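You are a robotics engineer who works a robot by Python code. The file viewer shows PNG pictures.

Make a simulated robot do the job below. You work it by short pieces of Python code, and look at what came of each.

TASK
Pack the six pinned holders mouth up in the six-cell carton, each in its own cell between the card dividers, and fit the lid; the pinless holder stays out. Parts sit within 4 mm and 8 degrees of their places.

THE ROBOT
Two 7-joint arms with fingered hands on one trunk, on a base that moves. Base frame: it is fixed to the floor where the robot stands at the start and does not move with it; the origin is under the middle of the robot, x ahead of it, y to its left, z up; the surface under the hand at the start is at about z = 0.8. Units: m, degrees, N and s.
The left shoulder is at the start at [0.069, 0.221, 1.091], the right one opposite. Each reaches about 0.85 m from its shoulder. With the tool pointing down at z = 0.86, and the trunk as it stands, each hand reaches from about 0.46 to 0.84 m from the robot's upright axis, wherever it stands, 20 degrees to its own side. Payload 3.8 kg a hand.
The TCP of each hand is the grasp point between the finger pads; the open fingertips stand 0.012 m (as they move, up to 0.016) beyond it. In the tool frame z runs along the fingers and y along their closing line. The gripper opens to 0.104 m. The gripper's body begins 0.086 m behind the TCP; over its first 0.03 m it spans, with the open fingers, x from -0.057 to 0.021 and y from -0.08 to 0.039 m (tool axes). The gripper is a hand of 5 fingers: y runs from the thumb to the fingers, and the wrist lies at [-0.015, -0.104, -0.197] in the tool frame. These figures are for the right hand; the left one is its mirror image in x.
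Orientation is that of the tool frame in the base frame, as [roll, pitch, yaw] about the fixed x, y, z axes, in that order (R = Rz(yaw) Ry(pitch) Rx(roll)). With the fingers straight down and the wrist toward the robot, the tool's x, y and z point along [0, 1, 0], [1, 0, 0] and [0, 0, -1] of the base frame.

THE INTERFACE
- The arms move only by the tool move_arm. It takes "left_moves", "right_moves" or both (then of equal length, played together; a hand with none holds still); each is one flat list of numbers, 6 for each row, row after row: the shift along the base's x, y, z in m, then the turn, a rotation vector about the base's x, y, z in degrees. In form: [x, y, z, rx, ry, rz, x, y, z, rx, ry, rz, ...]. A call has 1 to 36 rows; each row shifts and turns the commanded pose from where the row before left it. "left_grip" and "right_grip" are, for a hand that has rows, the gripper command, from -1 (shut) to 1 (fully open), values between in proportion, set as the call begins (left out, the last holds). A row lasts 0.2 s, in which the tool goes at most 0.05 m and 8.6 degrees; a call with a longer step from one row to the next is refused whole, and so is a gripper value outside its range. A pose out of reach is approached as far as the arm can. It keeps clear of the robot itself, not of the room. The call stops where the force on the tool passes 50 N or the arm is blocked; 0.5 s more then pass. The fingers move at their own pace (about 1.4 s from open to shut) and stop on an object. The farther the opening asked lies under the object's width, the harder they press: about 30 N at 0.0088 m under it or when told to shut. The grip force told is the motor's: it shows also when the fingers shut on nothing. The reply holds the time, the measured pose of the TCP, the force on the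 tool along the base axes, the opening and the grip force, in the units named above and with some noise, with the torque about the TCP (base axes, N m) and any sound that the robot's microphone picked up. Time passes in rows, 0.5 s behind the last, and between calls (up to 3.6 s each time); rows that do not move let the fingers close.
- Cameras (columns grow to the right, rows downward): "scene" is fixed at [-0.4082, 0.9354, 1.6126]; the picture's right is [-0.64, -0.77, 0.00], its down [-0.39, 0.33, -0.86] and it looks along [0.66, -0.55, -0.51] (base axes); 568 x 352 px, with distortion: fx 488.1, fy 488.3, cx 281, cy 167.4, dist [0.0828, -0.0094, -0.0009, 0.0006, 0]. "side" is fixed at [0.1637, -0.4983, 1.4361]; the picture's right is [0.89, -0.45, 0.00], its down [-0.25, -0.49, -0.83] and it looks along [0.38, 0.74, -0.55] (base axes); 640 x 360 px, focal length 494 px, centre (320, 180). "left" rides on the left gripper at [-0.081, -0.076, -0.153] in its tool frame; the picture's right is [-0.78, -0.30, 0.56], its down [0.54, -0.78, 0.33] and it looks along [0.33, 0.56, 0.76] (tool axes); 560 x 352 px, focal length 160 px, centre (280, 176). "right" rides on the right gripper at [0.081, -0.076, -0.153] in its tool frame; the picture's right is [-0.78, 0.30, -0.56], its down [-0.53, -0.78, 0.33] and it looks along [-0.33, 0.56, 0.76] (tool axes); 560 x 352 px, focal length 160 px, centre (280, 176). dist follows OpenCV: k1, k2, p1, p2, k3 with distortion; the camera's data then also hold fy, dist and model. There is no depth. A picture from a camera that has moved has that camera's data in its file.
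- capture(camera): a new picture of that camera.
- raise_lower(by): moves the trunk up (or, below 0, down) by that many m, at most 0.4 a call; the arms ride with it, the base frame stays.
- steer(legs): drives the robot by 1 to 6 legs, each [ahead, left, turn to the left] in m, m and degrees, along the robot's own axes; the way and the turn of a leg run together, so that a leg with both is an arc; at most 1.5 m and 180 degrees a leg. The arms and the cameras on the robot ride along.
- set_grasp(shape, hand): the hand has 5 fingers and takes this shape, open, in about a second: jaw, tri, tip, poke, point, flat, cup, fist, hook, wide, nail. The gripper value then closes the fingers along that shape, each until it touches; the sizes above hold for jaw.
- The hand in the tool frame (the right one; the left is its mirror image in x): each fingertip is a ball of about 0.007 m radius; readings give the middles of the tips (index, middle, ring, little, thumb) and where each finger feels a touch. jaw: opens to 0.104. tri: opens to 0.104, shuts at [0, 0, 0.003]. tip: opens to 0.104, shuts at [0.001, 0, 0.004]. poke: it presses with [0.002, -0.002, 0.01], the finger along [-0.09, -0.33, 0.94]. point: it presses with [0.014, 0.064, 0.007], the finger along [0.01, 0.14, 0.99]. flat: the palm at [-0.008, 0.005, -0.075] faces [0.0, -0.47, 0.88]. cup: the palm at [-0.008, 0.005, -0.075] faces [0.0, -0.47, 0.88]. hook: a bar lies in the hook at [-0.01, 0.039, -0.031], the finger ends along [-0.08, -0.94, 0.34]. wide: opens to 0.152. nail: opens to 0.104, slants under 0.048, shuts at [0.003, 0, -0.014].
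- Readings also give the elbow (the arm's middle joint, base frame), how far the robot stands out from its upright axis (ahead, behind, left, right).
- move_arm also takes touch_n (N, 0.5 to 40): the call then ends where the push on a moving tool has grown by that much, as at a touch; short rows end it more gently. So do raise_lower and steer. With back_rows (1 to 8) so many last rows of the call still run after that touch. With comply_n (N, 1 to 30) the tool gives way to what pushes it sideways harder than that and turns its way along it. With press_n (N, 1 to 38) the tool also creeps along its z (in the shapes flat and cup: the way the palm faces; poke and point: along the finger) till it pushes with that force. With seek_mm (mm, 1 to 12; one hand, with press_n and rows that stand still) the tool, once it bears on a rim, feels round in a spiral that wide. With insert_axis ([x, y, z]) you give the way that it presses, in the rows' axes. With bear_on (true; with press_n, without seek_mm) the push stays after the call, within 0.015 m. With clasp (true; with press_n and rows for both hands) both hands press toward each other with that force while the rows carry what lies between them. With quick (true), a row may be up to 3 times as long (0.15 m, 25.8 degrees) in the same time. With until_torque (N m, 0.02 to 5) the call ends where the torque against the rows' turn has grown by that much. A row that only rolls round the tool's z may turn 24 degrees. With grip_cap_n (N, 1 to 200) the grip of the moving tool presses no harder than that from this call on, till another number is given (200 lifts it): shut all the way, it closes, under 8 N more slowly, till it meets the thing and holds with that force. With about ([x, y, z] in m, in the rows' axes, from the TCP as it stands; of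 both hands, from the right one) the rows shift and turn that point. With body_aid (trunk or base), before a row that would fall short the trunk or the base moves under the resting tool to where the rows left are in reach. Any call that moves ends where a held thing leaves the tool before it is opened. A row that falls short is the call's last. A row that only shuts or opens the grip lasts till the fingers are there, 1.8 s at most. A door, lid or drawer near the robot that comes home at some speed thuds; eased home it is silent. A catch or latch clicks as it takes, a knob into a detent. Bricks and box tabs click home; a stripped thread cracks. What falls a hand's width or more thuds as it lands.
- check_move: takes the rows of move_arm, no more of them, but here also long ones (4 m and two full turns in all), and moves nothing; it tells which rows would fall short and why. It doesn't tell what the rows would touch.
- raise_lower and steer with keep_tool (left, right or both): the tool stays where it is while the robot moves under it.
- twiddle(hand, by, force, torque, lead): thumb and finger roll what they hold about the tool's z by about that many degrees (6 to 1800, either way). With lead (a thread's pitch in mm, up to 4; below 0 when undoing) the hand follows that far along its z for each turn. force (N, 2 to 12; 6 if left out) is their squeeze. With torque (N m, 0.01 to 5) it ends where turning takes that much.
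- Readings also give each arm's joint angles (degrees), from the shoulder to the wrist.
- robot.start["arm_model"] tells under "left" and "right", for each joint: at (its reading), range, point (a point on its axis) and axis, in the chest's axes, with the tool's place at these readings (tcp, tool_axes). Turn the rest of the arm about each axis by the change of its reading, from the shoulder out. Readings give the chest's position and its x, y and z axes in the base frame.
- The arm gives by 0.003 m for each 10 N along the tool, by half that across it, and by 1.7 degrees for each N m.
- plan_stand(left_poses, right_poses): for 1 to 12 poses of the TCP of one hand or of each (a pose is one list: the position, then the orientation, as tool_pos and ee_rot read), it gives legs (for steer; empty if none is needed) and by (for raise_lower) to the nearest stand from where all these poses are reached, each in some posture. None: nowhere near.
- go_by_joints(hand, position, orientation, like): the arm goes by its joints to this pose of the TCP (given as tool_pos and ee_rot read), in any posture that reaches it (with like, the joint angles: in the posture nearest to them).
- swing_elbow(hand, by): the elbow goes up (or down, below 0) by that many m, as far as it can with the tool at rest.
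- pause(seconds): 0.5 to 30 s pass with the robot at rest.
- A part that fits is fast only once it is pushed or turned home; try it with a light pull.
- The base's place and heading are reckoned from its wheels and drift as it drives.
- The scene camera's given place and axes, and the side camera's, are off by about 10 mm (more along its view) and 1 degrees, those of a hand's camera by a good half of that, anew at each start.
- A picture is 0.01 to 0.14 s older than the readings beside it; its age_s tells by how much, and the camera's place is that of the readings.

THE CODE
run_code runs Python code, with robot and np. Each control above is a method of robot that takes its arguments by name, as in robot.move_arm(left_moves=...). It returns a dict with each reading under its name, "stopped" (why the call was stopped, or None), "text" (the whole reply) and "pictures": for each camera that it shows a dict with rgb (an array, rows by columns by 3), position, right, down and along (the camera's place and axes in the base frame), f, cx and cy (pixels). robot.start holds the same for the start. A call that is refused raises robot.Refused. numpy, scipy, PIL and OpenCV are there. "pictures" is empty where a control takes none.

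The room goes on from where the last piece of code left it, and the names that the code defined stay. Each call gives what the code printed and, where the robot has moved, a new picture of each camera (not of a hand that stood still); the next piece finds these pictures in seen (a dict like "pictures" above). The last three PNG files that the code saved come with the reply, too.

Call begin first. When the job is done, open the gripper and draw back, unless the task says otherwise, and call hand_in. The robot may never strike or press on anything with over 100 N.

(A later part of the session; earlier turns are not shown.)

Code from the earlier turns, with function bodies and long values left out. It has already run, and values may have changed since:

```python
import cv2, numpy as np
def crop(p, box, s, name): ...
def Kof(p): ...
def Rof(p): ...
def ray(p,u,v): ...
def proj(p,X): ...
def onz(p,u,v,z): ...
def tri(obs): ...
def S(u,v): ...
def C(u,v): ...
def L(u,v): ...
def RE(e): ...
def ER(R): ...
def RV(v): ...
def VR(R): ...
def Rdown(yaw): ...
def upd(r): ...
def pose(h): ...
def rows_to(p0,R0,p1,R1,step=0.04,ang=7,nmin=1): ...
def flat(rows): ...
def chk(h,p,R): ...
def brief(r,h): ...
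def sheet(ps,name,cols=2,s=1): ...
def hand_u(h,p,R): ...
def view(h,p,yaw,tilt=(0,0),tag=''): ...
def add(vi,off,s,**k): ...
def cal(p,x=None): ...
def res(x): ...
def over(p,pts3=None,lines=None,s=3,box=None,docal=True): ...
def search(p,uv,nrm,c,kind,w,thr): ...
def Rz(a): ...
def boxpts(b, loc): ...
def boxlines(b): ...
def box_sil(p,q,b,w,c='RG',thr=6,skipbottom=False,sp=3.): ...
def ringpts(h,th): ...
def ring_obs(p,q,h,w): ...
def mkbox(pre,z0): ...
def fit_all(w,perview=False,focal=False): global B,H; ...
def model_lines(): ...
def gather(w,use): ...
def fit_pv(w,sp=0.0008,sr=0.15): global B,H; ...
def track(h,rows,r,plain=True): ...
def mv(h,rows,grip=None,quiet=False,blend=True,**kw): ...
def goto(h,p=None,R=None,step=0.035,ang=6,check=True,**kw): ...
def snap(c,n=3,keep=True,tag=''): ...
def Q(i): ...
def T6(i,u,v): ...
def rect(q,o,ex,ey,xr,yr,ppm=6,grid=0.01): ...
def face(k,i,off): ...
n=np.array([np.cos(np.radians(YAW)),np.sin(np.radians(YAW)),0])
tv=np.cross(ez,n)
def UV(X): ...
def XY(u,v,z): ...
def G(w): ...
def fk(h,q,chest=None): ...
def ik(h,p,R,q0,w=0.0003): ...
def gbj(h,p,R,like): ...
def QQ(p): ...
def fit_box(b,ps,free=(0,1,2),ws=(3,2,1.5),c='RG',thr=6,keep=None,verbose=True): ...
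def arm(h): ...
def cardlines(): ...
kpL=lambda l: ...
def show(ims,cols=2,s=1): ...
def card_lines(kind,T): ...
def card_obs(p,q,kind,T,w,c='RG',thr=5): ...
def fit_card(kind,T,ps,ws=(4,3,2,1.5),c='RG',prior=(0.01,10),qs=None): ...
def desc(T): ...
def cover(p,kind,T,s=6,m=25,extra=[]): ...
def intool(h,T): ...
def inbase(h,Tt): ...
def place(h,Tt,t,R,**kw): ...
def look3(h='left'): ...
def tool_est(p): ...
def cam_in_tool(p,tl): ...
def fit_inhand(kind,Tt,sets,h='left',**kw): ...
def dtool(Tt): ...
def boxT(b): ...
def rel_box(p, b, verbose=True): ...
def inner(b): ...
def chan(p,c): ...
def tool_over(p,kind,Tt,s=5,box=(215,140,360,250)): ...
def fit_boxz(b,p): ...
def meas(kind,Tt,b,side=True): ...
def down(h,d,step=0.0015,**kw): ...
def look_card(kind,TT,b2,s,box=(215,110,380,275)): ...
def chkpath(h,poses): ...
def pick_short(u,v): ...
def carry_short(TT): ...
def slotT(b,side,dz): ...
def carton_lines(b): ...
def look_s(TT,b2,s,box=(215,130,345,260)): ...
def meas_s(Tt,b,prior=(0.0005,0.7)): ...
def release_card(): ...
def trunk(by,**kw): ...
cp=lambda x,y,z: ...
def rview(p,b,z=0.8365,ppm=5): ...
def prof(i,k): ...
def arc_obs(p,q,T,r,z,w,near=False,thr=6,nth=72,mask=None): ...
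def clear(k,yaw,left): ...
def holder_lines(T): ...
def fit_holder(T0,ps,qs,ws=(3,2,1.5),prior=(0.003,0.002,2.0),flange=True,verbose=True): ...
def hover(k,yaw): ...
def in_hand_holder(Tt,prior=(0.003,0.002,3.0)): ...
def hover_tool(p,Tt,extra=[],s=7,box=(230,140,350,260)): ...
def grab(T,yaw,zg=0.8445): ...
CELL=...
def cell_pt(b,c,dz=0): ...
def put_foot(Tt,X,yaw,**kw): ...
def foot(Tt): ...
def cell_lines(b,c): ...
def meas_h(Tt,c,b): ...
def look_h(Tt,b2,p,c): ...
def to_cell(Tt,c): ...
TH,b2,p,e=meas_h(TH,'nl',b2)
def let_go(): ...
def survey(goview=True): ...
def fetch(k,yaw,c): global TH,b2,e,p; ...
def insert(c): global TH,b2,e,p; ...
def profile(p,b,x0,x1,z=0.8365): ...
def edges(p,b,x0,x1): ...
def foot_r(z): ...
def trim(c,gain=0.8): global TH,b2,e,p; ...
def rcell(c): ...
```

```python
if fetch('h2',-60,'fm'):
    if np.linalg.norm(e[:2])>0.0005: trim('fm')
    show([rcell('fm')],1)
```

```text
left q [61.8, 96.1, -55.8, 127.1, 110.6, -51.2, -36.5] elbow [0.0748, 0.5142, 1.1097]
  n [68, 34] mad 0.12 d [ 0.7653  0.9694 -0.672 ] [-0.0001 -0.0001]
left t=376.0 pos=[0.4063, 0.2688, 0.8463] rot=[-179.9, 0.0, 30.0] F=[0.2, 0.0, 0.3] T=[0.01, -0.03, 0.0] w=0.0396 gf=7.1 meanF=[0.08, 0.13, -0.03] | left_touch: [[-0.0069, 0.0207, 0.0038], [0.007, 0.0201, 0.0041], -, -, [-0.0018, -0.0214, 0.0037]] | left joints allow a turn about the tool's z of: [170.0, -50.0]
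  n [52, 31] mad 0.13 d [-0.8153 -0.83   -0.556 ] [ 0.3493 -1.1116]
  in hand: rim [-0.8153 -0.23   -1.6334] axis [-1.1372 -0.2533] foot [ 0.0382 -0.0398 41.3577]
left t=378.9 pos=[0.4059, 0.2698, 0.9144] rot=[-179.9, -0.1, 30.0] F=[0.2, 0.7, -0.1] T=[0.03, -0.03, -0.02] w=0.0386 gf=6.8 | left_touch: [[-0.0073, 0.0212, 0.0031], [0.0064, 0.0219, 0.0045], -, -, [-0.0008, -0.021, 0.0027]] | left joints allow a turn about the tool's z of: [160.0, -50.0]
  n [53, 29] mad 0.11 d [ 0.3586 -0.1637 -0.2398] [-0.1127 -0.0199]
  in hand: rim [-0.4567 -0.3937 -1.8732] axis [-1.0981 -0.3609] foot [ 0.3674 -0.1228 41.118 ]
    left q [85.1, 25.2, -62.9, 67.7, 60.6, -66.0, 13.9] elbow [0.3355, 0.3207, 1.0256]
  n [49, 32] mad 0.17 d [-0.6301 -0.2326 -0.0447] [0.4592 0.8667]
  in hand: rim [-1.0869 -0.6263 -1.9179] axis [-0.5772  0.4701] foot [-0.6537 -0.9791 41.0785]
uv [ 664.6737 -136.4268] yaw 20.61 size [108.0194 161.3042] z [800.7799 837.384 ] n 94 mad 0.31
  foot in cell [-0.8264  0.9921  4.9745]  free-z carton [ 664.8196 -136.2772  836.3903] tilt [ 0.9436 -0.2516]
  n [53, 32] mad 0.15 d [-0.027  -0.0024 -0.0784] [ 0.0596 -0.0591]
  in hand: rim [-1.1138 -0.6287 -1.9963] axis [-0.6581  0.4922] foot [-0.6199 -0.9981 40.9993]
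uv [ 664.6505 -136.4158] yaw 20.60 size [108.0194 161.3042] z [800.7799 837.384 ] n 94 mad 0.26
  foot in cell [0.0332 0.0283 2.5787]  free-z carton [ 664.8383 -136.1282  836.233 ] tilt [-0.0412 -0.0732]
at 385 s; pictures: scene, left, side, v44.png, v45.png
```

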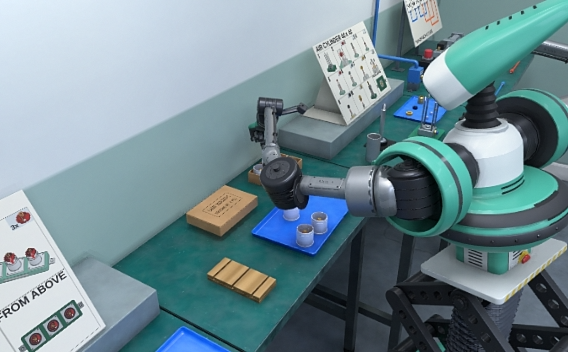

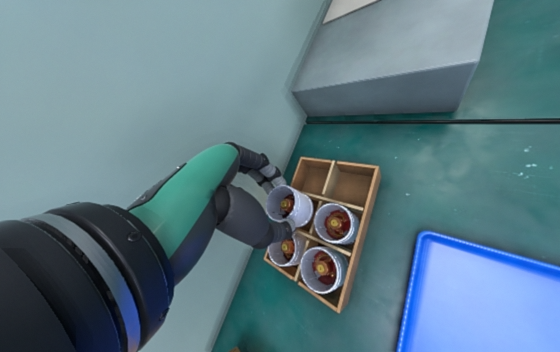

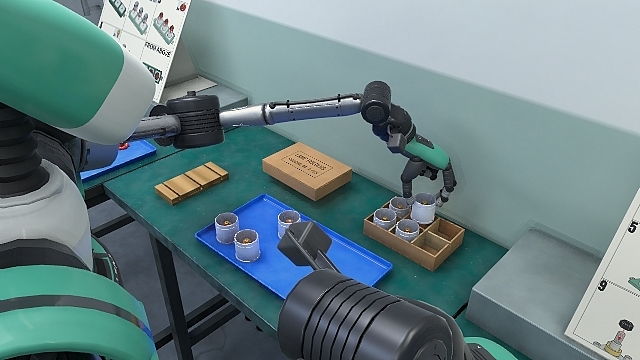

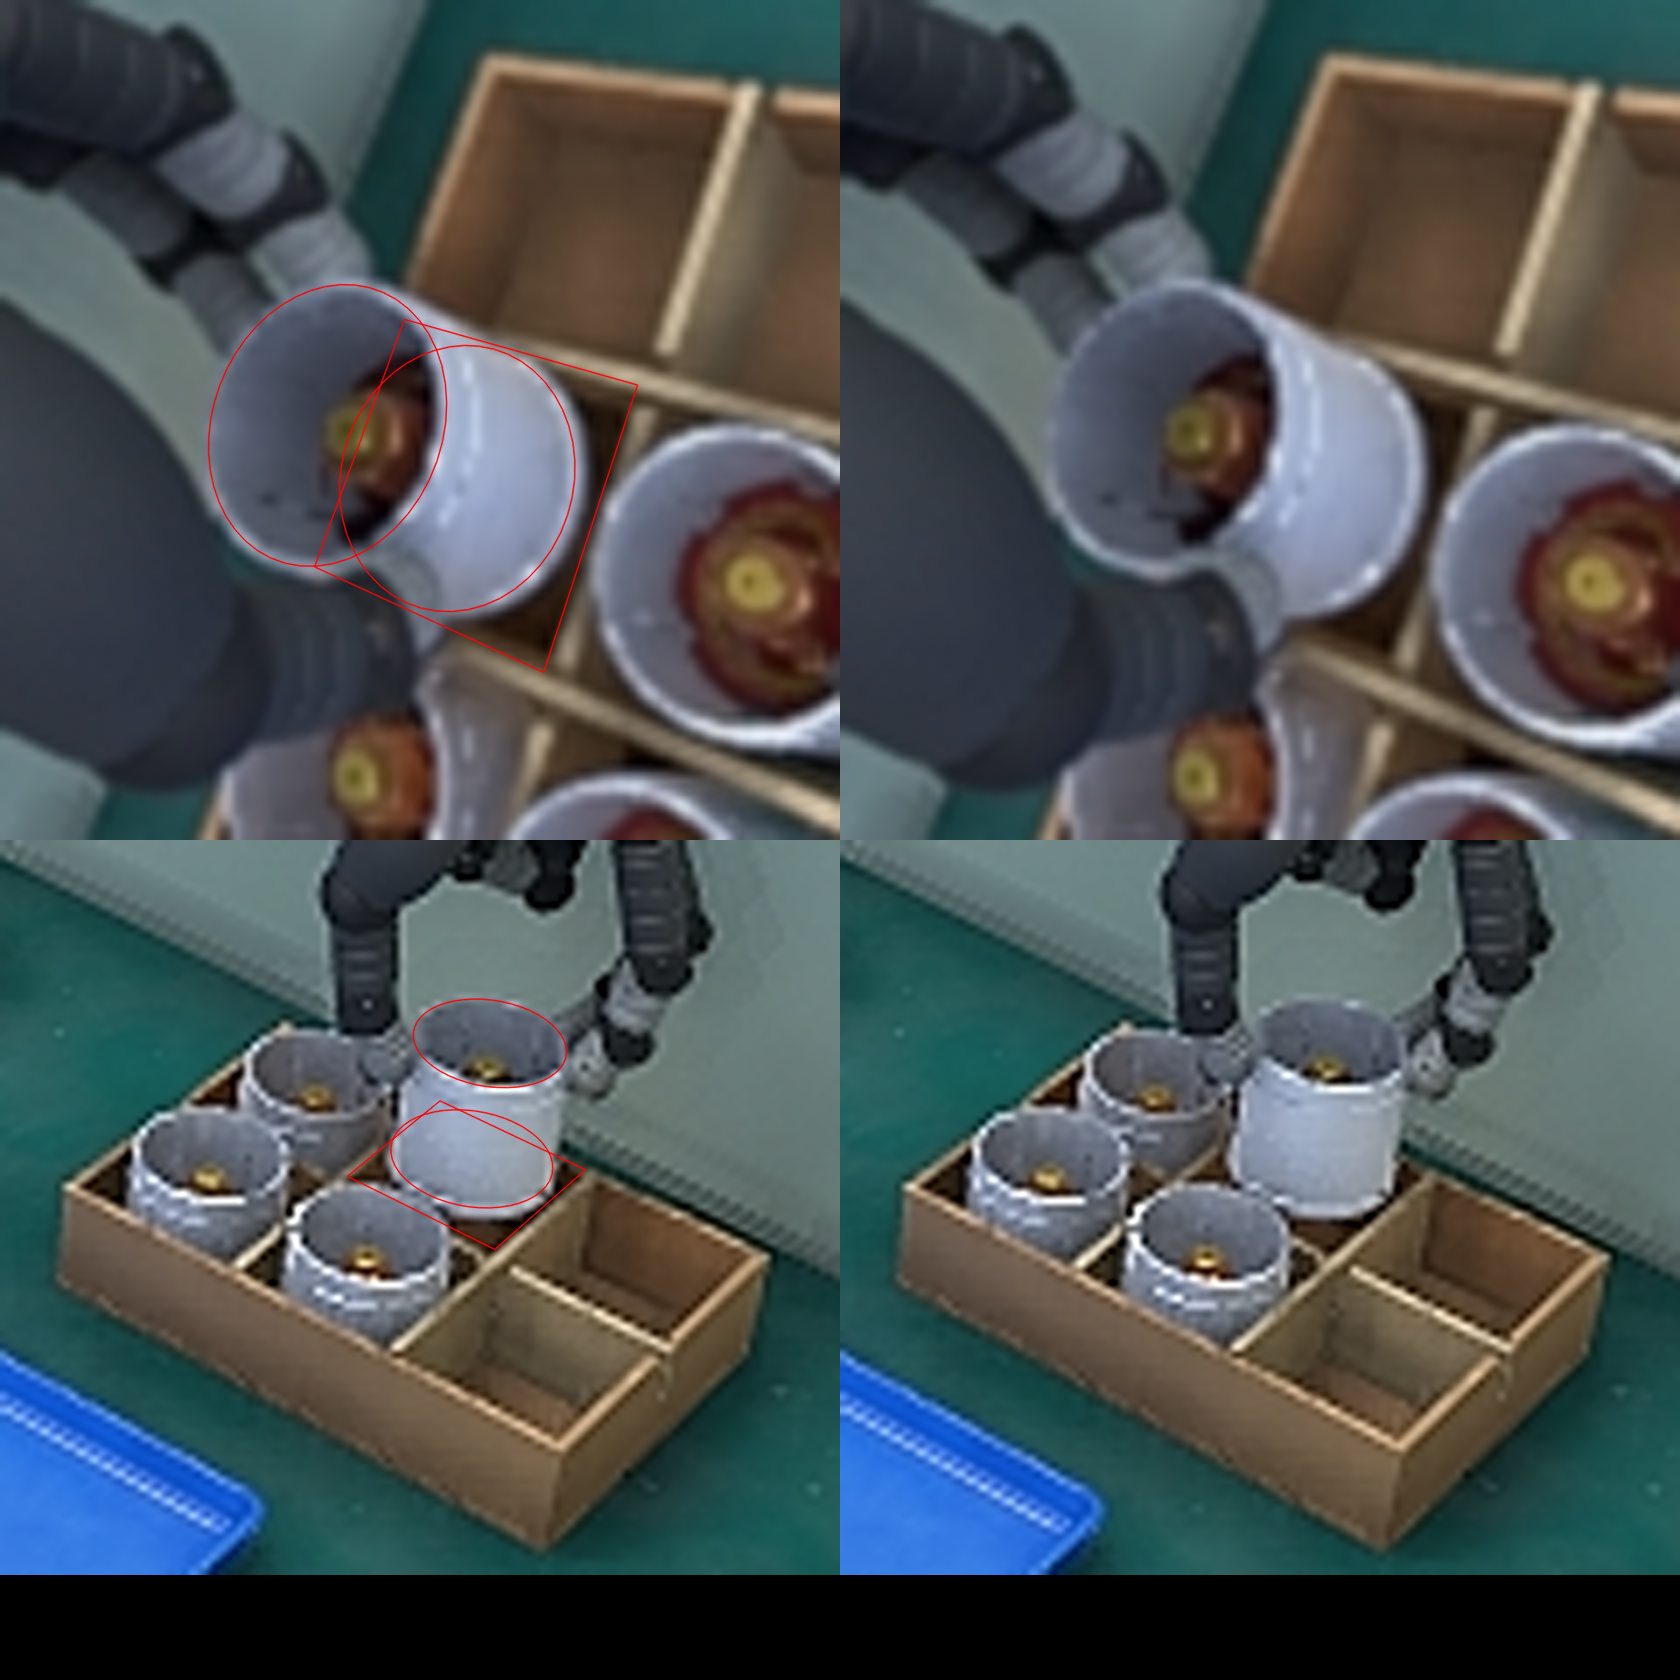

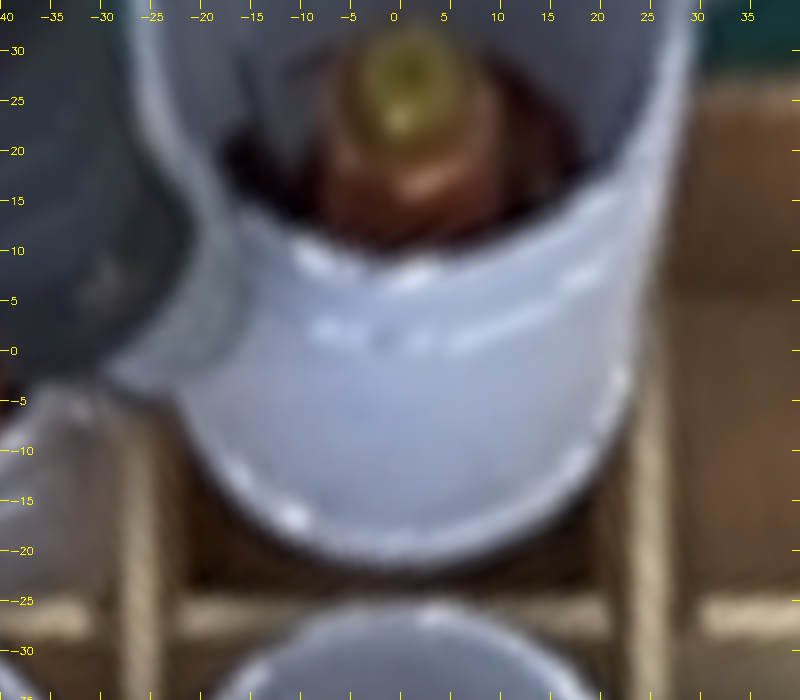

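```python
mv('left',[[*(tv*0.0006-n*0.0003),0,0,0]],quiet=True,blend=False)
insert('fm')
```

```text
left t=391.0 pos=[0.6981, 0.0925, 0.8511] rot=[179.7, 0.6, 66.1] F=[0.4, 0.0, -0.6] T=[-0.01, -0.03, -0.02] w=0.0376 gf=7.2 | left_touch: [[-0.0081, 0.0209, 0.0046], [0.0067, 0.0201, 0.0033], -, -, [-0.0025, -0.0226, 0.0026]] | left joints allow a turn about the tool's z of: [50.0, -90.0]
  n [65, 5] mad 0.16 d [-0.1325 -0.0312  0.4919] [-0.0476  0.4719]
  in hand: rim [-1.2463 -0.6599 -1.5044] axis [-0.2256  0.6869] foot [-1.077  -1.1753 41.4922]
uv [ 664.6629 -137.053 ] yaw 20.59 size [108.0194 161.3042] z [800.7799 837.384 ] n 92 mad 0.19
  foot in cell [ -0.6837   1.0737 -28.6875]  free-z carton [ 664.9645 -136.1671  835.3209] tilt [0.4012 0.098 ]
left t=392.3 pos=[0.6982, 0.0924, 0.8515] rot=[179.6, 0.6, 66.1] F=[0.1, 0.6, 0.1] T=[0.01, -0.01, 0.01] w=0.0462 gf=0.0 meanF=[0.04, 0.05, -0.42] | left joints allow a turn about the tool's z of: [50.0, -90.0]
uv [ 663.7394 -135.8523] yaw 20.92 size [108.0194 161.3042] z [800.7799 837.384 ] n 190 mad 0.25
   nl rim in carton [-25.5747  50.6732   9.5867] tilt [-0.5159  0.2373]
   fl rim in carton [27.0184 50.7125  8.9138] tilt [0.8531 0.0361]
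   nm rim in carton [-24.9166  -1.578    9.2706] tilt [-0.2458 -0.1761]
   fm rim in carton [26.5645 -1.0054  8.4145] tilt [0.8685 0.0413]
at 396 s; pictures: scene, left, side, v46.png
```

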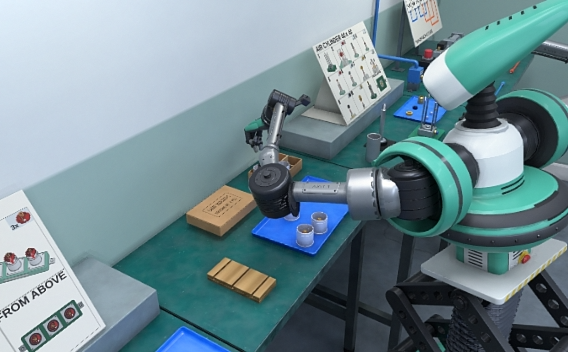

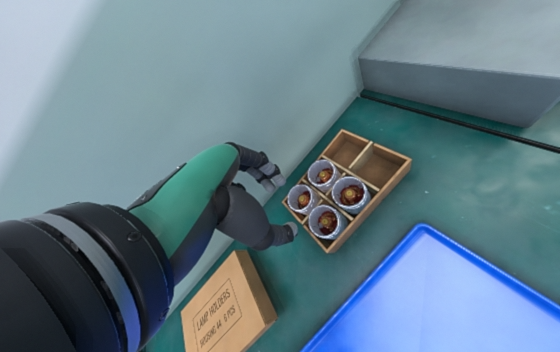

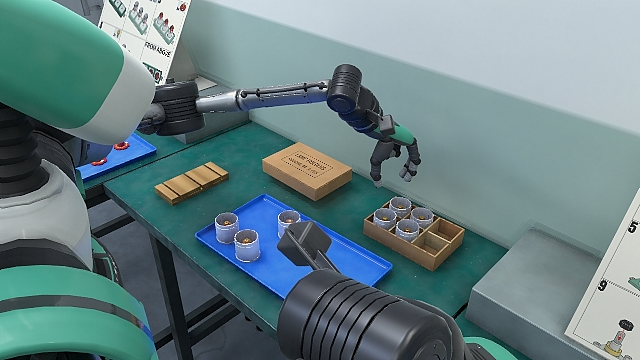

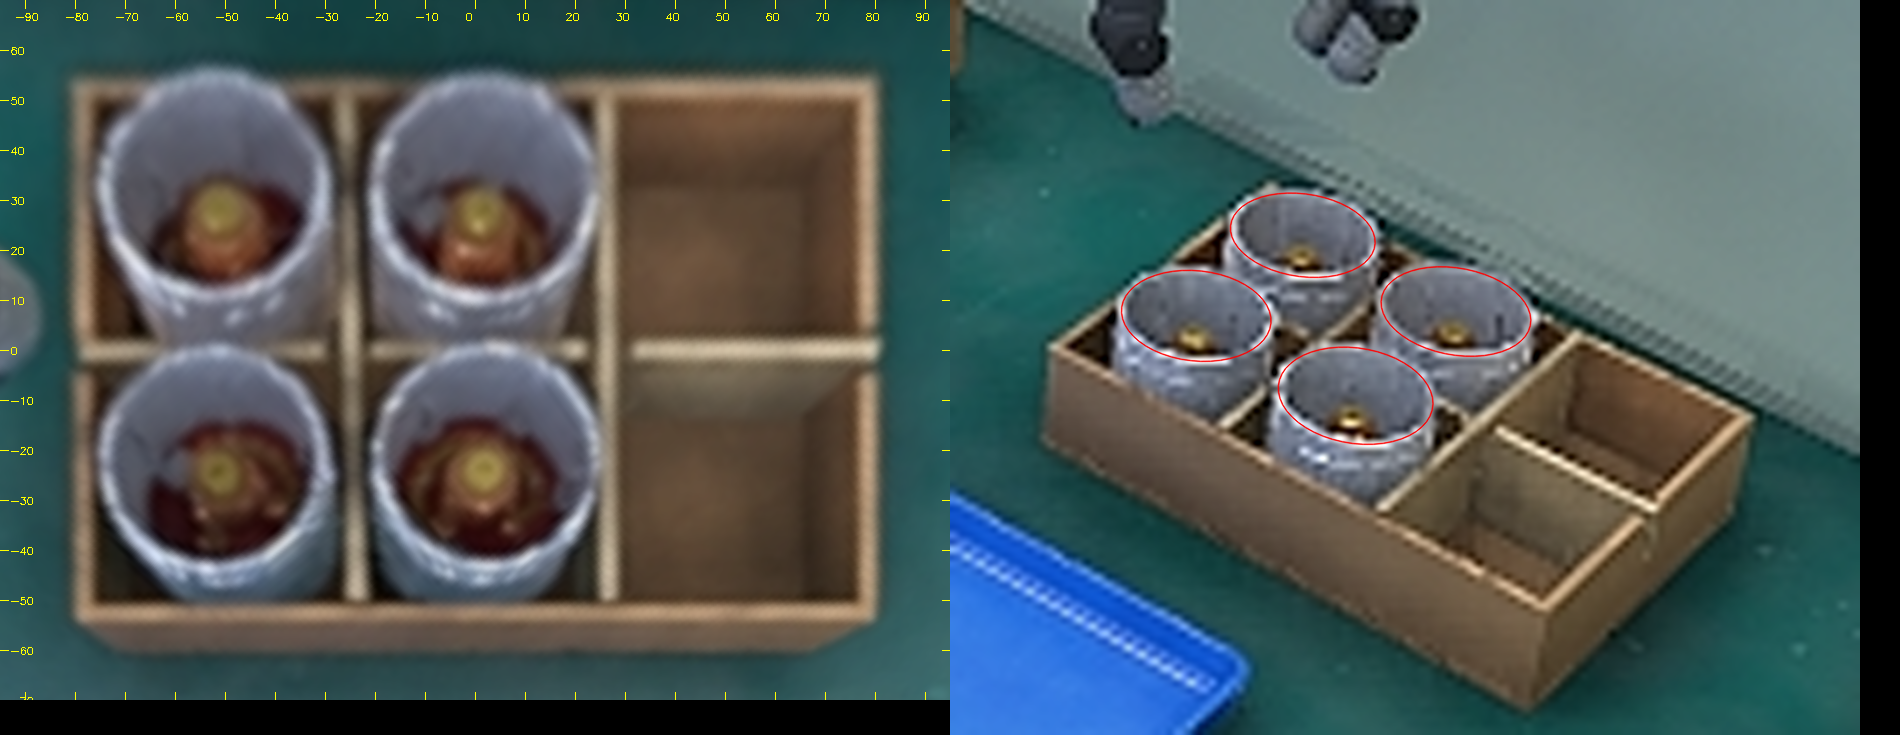

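```python
print(clear('h3',-92,['h1','h4']))
if fetch('h3',-92,'nr'):
    if np.linalg.norm(e[:2])>0.0005: trim('nr')
    show([rcell('nr')],1)
```

```text
0.002624518230554658
    left q [61.9, 79.1, -52.5, 128.8, 110.9, -67.3, -49.7] elbow [0.1388, 0.5036, 1.0531]
  n [72, 34] mad 0.10 d [ 1.0076  0.7485 -0.174 ] [-0.0003 -0.0005]
left t=406.3 pos=[0.3666, 0.1806, 0.8455] rot=[180.0, 0.2, -1.9] F=[-0.3, 0.2, -0.6] T=[-0.05, 0.0, 0.0] w=0.0386 gf=7.2 meanF=[0.01, -0.03, 0.14] | left_touch: [[-0.008, 0.0206, 0.0044], [0.0074, 0.0214, 0.0036], -, -, [-0.0009, -0.02, 0.0027]] | left joints allow a turn about the tool's z of: [160.0, -40.0]
  n [61, 31] mad 0.11 d [ 0.1988 -1.4144 -0.2156] [-0.0364 -0.3366]
  in hand: rim [ 0.1988 -0.8144 -1.7911] axis [-0.3376 -0.0247] foot [ 0.4521 -0.7959 41.2082]
left t=408.5 pos=[0.367, 0.1804, 0.9161] rot=[180.0, 0.1, -1.9] F=[0.0, -0.4, -0.1] T=[-0.01, 0.0, 0.0] w=0.0373 gf=9.5 | left_touch: [[-0.0082, 0.0211, 0.0035], [0.0066, 0.0198, 0.0043], -, -, [-0.0013, -0.0209, 0.0034]] | left joints allow a turn about the tool's z of: [160.0, -40.0]
  n [52, 30] mad 0.11 d [-0.3214  0.1737 -0.8596] [ 0.5963 -0.3975]
  in hand: rim [-0.1226 -0.6407 -2.6507] axis [-0.7141  0.5852] foot [ 0.4133 -1.0799 40.3437]
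    left q [86.3, 22.5, -68.6, 75.5, 56.3, -66.5, 26.7] elbow [0.3426, 0.3078, 1.0261]
  n [55, 32] mad 0.16 d [ 0.4202 -0.2723  0.143 ] [-0.0869  1.1005]
  in hand: rim [ 0.2975 -0.913  -2.5076] axis [0.3827 0.4598] foot [ 0.0103 -1.2581 40.49  ]
uv [ 664.3052 -137.6349] yaw 20.51 size [108.0194 161.3042] z [800.7799 837.384 ] n 68 mad 0.22
  foot in cell [-0.3858  1.6451  4.8625]  free-z carton [ 664.7906 -136.8651  836.0767] tilt [0.6692 0.8427]
  n [58, 33] mad 0.17 d [0.0226 0.0289 0.0711] [-0.1201  0.0687]
  in hand: rim [ 0.3201 -0.8841 -2.4366] axis [0.4472 0.3374] foot [-0.0155 -1.1373 40.5614]
uv [ 664.4203 -136.4573] yaw 20.26 size [108.0194 161.3042] z [800.7799 837.384 ] n 68 mad 0.27
  foot in cell [ 0.1457 -1.3888  2.4294]  free-z carton [ 664.4534 -136.4426  837.3235] tilt [-0.0425  0.1317]
  n [60, 33] mad 0.16 d [ 0.0167 -0.0068  0.0656] [-0.0011 -0.0282]
  in hand: rim [ 0.3368 -0.8909 -2.3709] axis [0.419  0.3372] foot [ 0.0224 -1.144  40.6272]
uv [ 664.8862 -135.4189] yaw 20.31 size [108.0194 161.3042] z [800.7799 837.384 ] n 67 mad 0.28
  foot in cell [-0.4902 -1.2477  2.3638]  free-z carton [ 664.7992 -135.5249  837.6636] tilt [-0.0622  0.1117]
at 415 s; pictures: scene, left, side, v47.png, v48.png
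```

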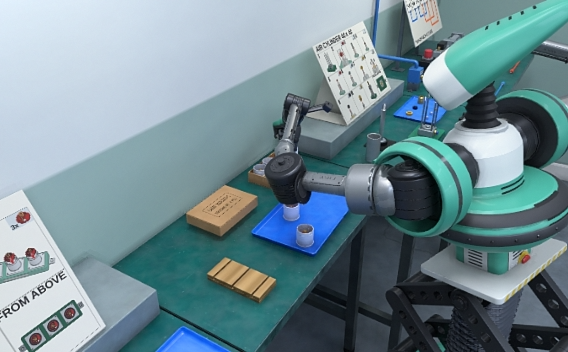

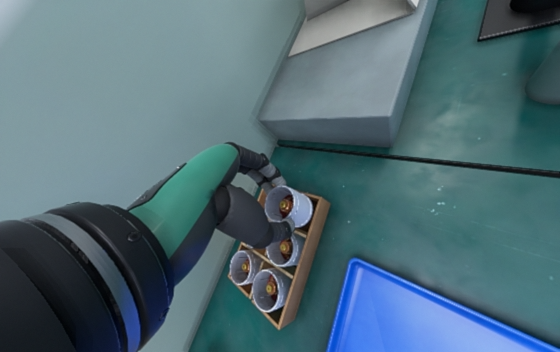

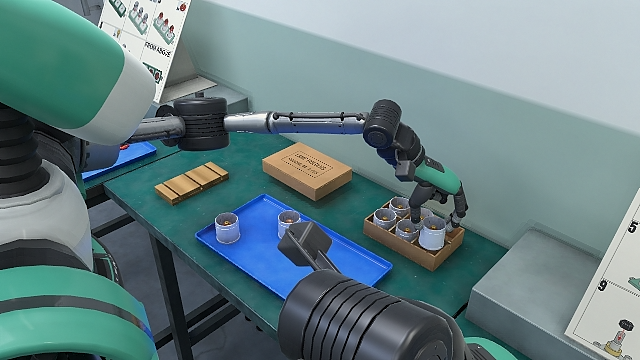

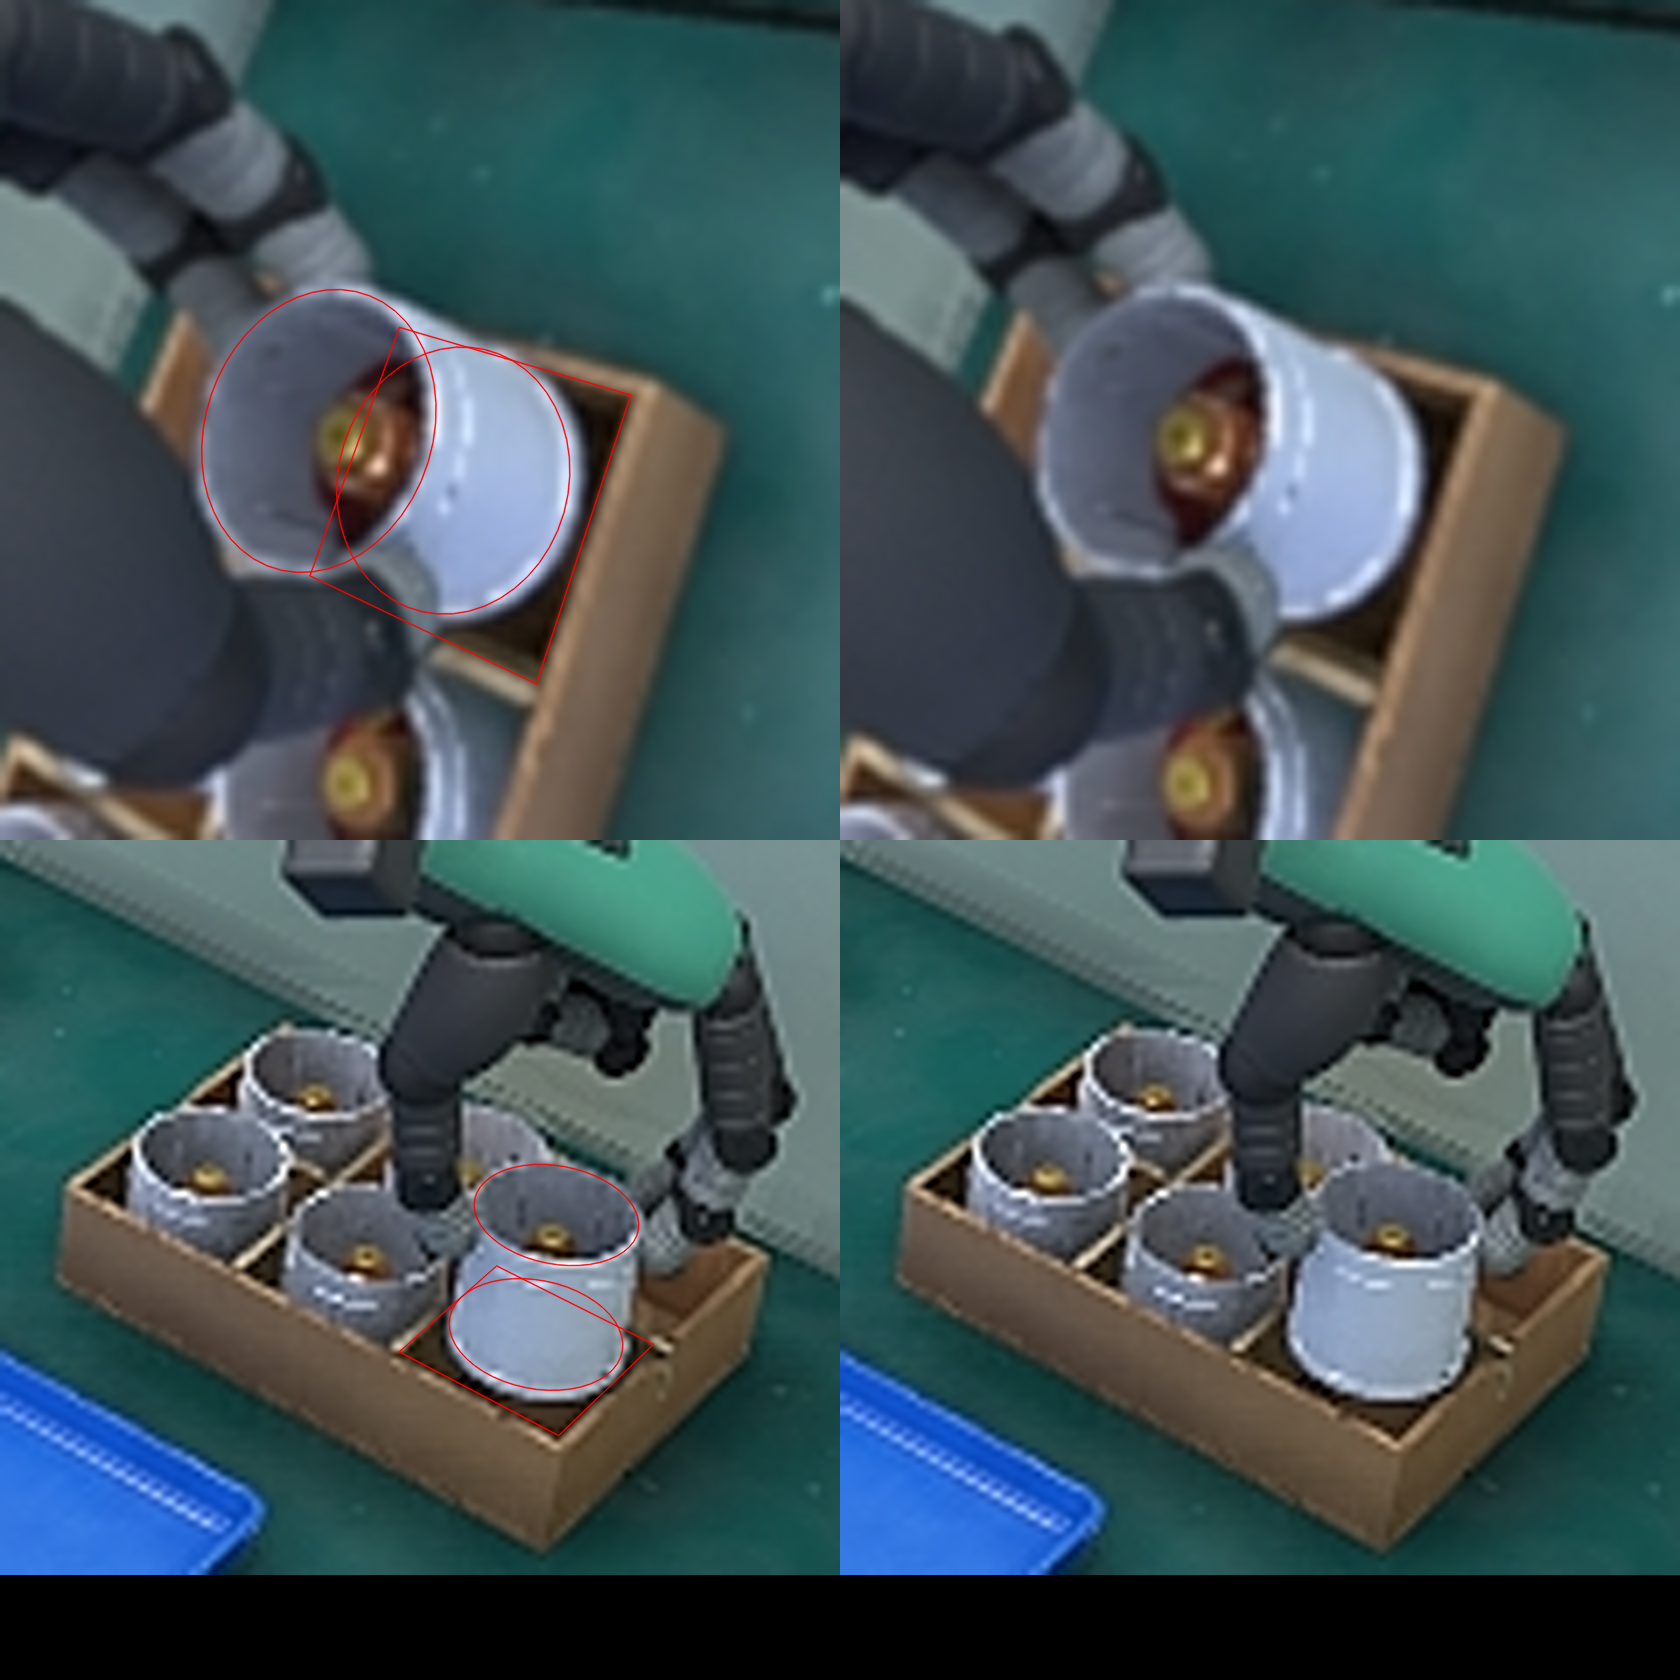

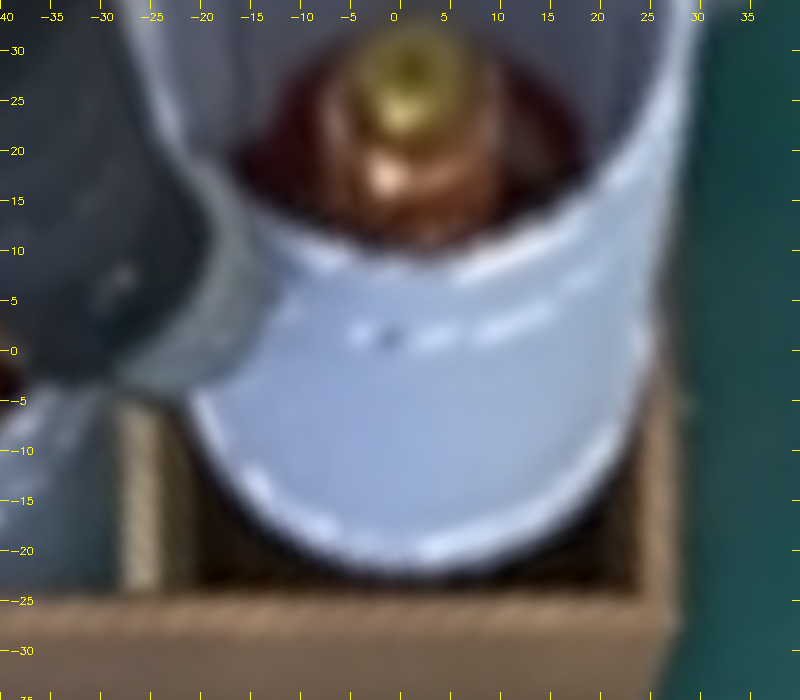

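```python
for i in range(3):
    if np.linalg.norm(e[:2])>0.00045: trim('nr',0.8)
show([rcell('nr')],1)
```

```text
n [54, 31] mad 0.16 d [-0.3794  0.2593  0.102 ] [ 0.3812 -0.621 ]
  in hand: rim [-0.0426 -0.6316 -2.269 ] axis [-0.1883  0.7399] foot [ 0.0987 -1.1869 40.7272]
uv [ 664.9838 -134.8537] yaw 20.33 size [108.0194 161.3042] z [800.7799 837.384 ] n 67 mad 0.25
  foot in cell [-0.206  -0.7186  2.264 ]  free-z carton [ 664.9504 -134.9152  837.5149] tilt [-0.1994 -0.6039]
  n [54, 32] mad 0.18 d [-0.012  -0.004   0.0063] [ 0.0086 -0.0448]
  in hand: rim [-0.0546 -0.6356 -2.2627] axis [-0.2327  0.7501] foot [ 0.1201 -1.1985 40.7333]
uv [ 664.6214 -135.3192] yaw 20.29 size [108.0194 161.3042] z [800.7799 837.384 ] n 68 mad 0.26
  foot in cell [0.3753 0.3175 2.258 ]  free-z carton [ 664.7259 -135.2497  837.1451] tilt [-0.2228 -0.6429]
  n [56, 32] mad 0.16 d [ 0.0068  0.0014 -0.023 ] [-0.0257  0.0215]
  in hand: rim [-0.0477 -0.6342 -2.2857] axis [-0.2121  0.7237] foot [ 0.1114 -1.1773 40.7106]
uv [ 664.397  -135.5753] yaw 20.28 size [108.0194 161.3042] z [800.7799 837.384 ] n 69 mad 0.25
  foot in cell [0.3274 0.2862 2.2807]  free-z carton [ 664.4805 -135.5039  837.1791] tilt [-0.2272 -0.6097]
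at 417 s; pictures: scene, side, v49.png
```

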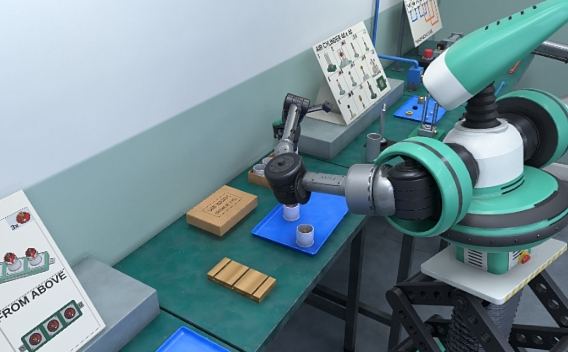

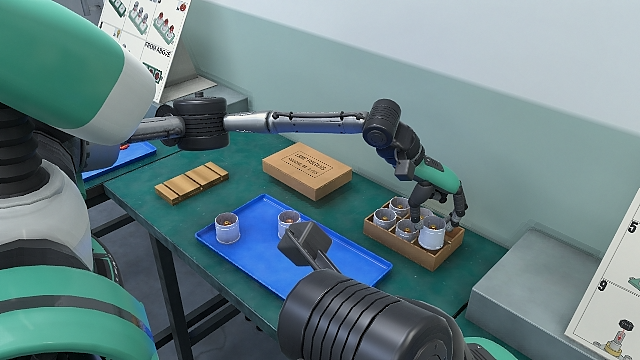

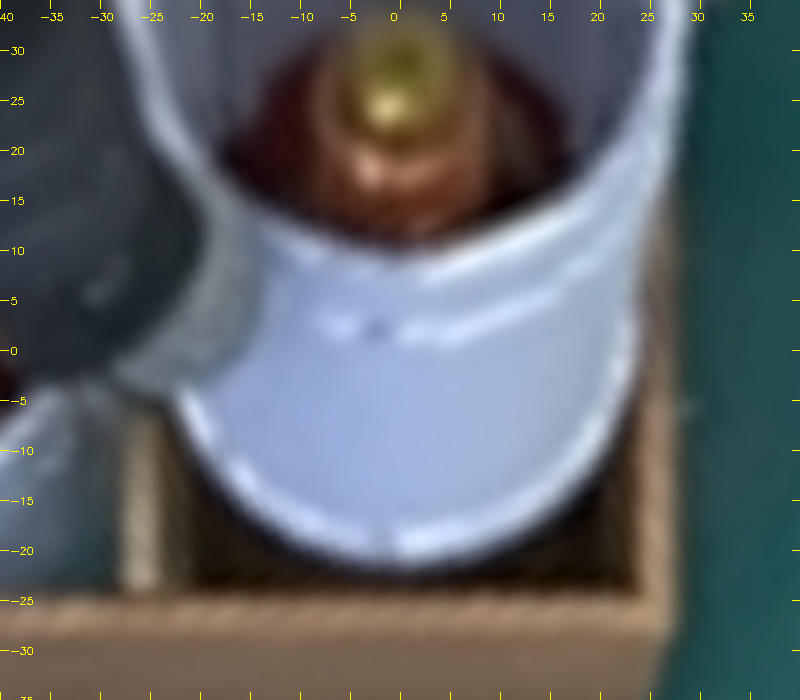

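```python
insert('nr')
```

```text
left t=422.1 pos=[0.6692, 0.0239, 0.8498] rot=[179.4, 0.0, 66.1] F=[-0.7, 0.8, -0.8] T=[0.02, -0.02, -0.02] w=0.0362 gf=10.1 | left_touch: [[-0.0083, 0.0217, 0.0042], [0.0072, 0.0197, 0.0041], -, -, [-0.0002, -0.021, 0.0039]] | left joints allow a turn about the tool's z of: [60.0, -90.0]
  n [61, 1] mad 0.17 d [ 0.2488 -0.0647  0.2958] [-0.2492 -0.1252]
  in hand: rim [ 0.201  -0.6989 -1.9899] axis [-0.3459  0.479 ] foot [ 0.4606 -1.0584 41.0079]
uv [ 663.9258 -136.195 ] yaw 20.27 size [108.0194 161.3042] z [800.7799 837.384 ] n 71 mad 0.27
  foot in cell [  1.1518   1.0565 -28.211 ]  free-z carton [ 664.5149 -135.2423  836.019 ] tilt [-0.4956 -0.5344]
left t=423.7 pos=[0.6692, 0.0238, 0.8496] rot=[179.4, 0.0, 66.1] F=[0.2, -0.7, 0.4] T=[-0.03, 0.0, 0.01] w=0.0459 gf=0.1 meanF=[0.07, 0.27, -0.1] | left joints allow a turn about the tool's z of: [60.0, -90.0]
uv [ 663.8975 -135.9832] yaw 20.70 size [108.0194 161.3042] z [800.7799 837.384 ] n 190 mad 0.23
   nl rim in carton [-25.605   50.7765   9.3637] tilt [-0.4172  0.2701]
   fl rim in carton [26.7023 50.5673  9.0739] tilt [0.8794 0.1692]
   nm rim in carton [-25.0912  -1.5685   9.3057] tilt [-0.1624  0.0611]
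   fm rim in carton [26.1875 -1.0788  8.8374] tilt [0.5307 0.3996]
   nr rim in carton [-25.6729 -52.8279   8.97  ] tilt [0.4022 0.5047]
at 427 s; pictures: scene, left, side, v50.png
```

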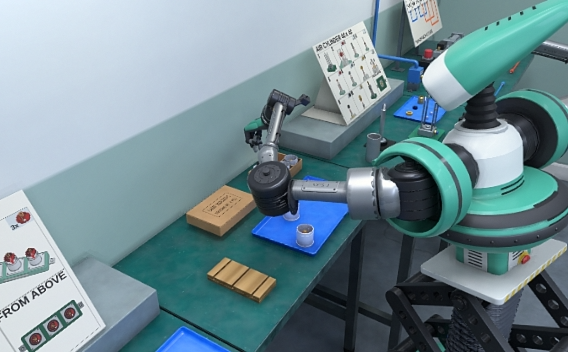

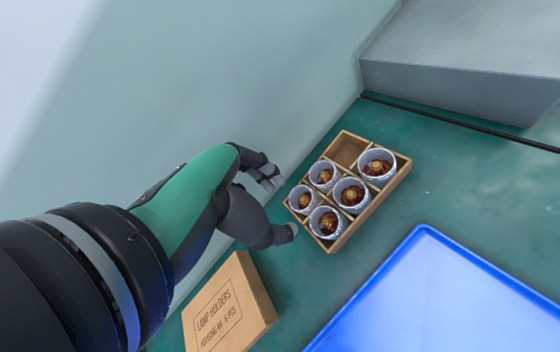

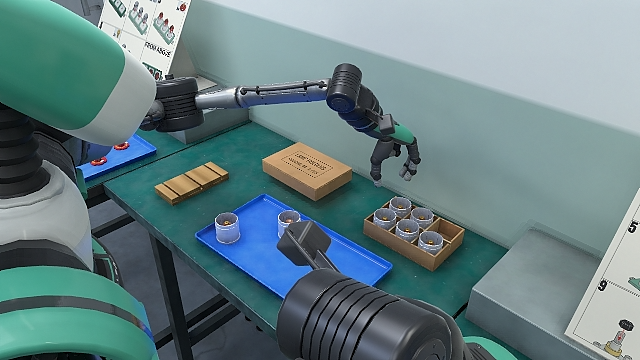

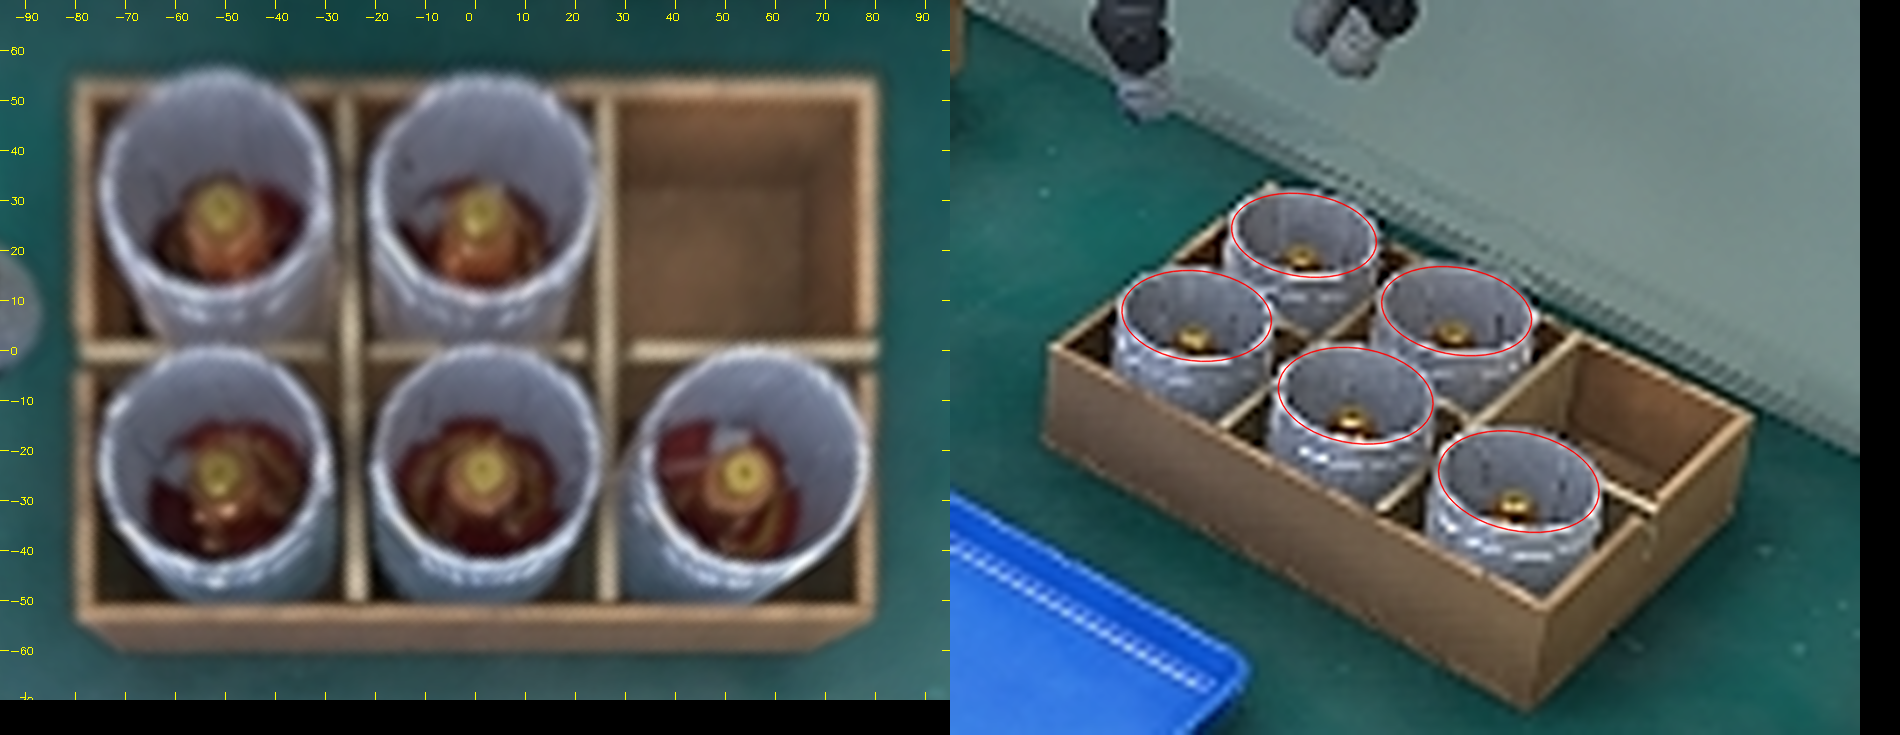

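```python
ok=fetch('h1',-70,'fr')
print(ok); print(arm('left'))
```

```text
left q [66.3, 102.1, -61.7, 135.9, 115.9, -51.5, -45.3] elbow [0.0465, 0.514, 1.1208]
  n [64, 34] mad 0.13 d [ 0.6607  0.8276 -0.36  ] [-0.     -0.0005]
left t=437.2 pos=[0.3502, 0.2465, 0.8454] rot=[-180.0, 0.0, 20.1] F=[-0.4, 0.4, 0.5] T=[0.02, 0.0, 0.02] w=0.0383 gf=6.8 meanF=[0.15, -0.11, -0.18] | left_touch: [[-0.0072, 0.0215, 0.0049], [0.0077, 0.02, 0.004], -, -, [-0.0022, -0.0211, 0.003]] | left joints allow a turn about the tool's z of: [170.0, -20.0]
  n [49, 32] mad 0.10 d [-0.9437 -0.7089 -1.0766] [ 0.2306 -0.6649]
  in hand: rim [-0.9437 -0.1089 -2.466 ] axis [-0.7036 -0.0107] foot [-0.4156 -0.1009 40.5307]
left t=439.4 pos=[0.3504, 0.247, 0.9152] rot=[180.0, 0.1, 20.2] F=[-0.5, 0.1, 0.4] T=[0.01, -0.02, -0.01] w=0.0377 gf=7.1 | left_touch: [[-0.0072, 0.0211, 0.0036], [0.0077, 0.0207, 0.0042], -, -, [-0.0013, -0.0218, 0.0042]] | left joints allow a turn about the tool's z of: [170.0, -20.0]
  n [51, 29] mad 0.17 d [-0.4566 -1.2812 -1.2464] [-0.6787 -0.13  ]
  in hand: rim [-1.4003 -1.39   -3.7124] axis [-0.5936 -0.6929] foot [-0.9548 -0.87   39.2821]
    left q [89.7, 16.0, -67.8, 56.6, 61.9, -63.1, 13.8] elbow [0.3523, 0.2747, 1.0383]
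  n [53, 32] mad 0.18 d [0.0904 0.4267 0.9965] [0.6801 0.9132]
  in hand: rim [-1.3099 -0.9633 -2.7159] axis [0.0319 0.2585] foot [-1.3339 -1.1574 40.2837]
uv [ 664.2751 -136.8922] yaw 20.60 size [108.0194 161.3042] z [800.7799 837.384 ] n 88 mad 0.23
  foot in cell [-0.7869  0.9812  4.0111]  free-z carton [ 664.3568 -136.8042  836.8391] tilt [ 1.1077 -0.2377]
  n [52, 32] mad 0.12 d [0.011  0.0668 0.0465] [ 0.0345 -0.0414]
  in hand: rim [-1.299  -0.8965 -2.6693] axis [-0.0188  0.2767] foot [-1.2848 -1.1042 40.3302]
uv [ 664.4791 -136.8469] yaw 20.66 size [108.0194 161.3042] z [800.7799 837.384 ] n 88 mad 0.28
  foot in cell [-0.1885 -0.0686  2.4538]  free-z carton [ 664.6197 -136.6746  836.5797] tilt [-0.0229 -0.0487]
True
    left q [89.3, 16.5, -68.1, 58.0, 60.9, -62.3, 14.8] elbow [0.3506, 0.2774, 1.0356]
None
at 446 s; pictures: scene, left, side, v51.png
```

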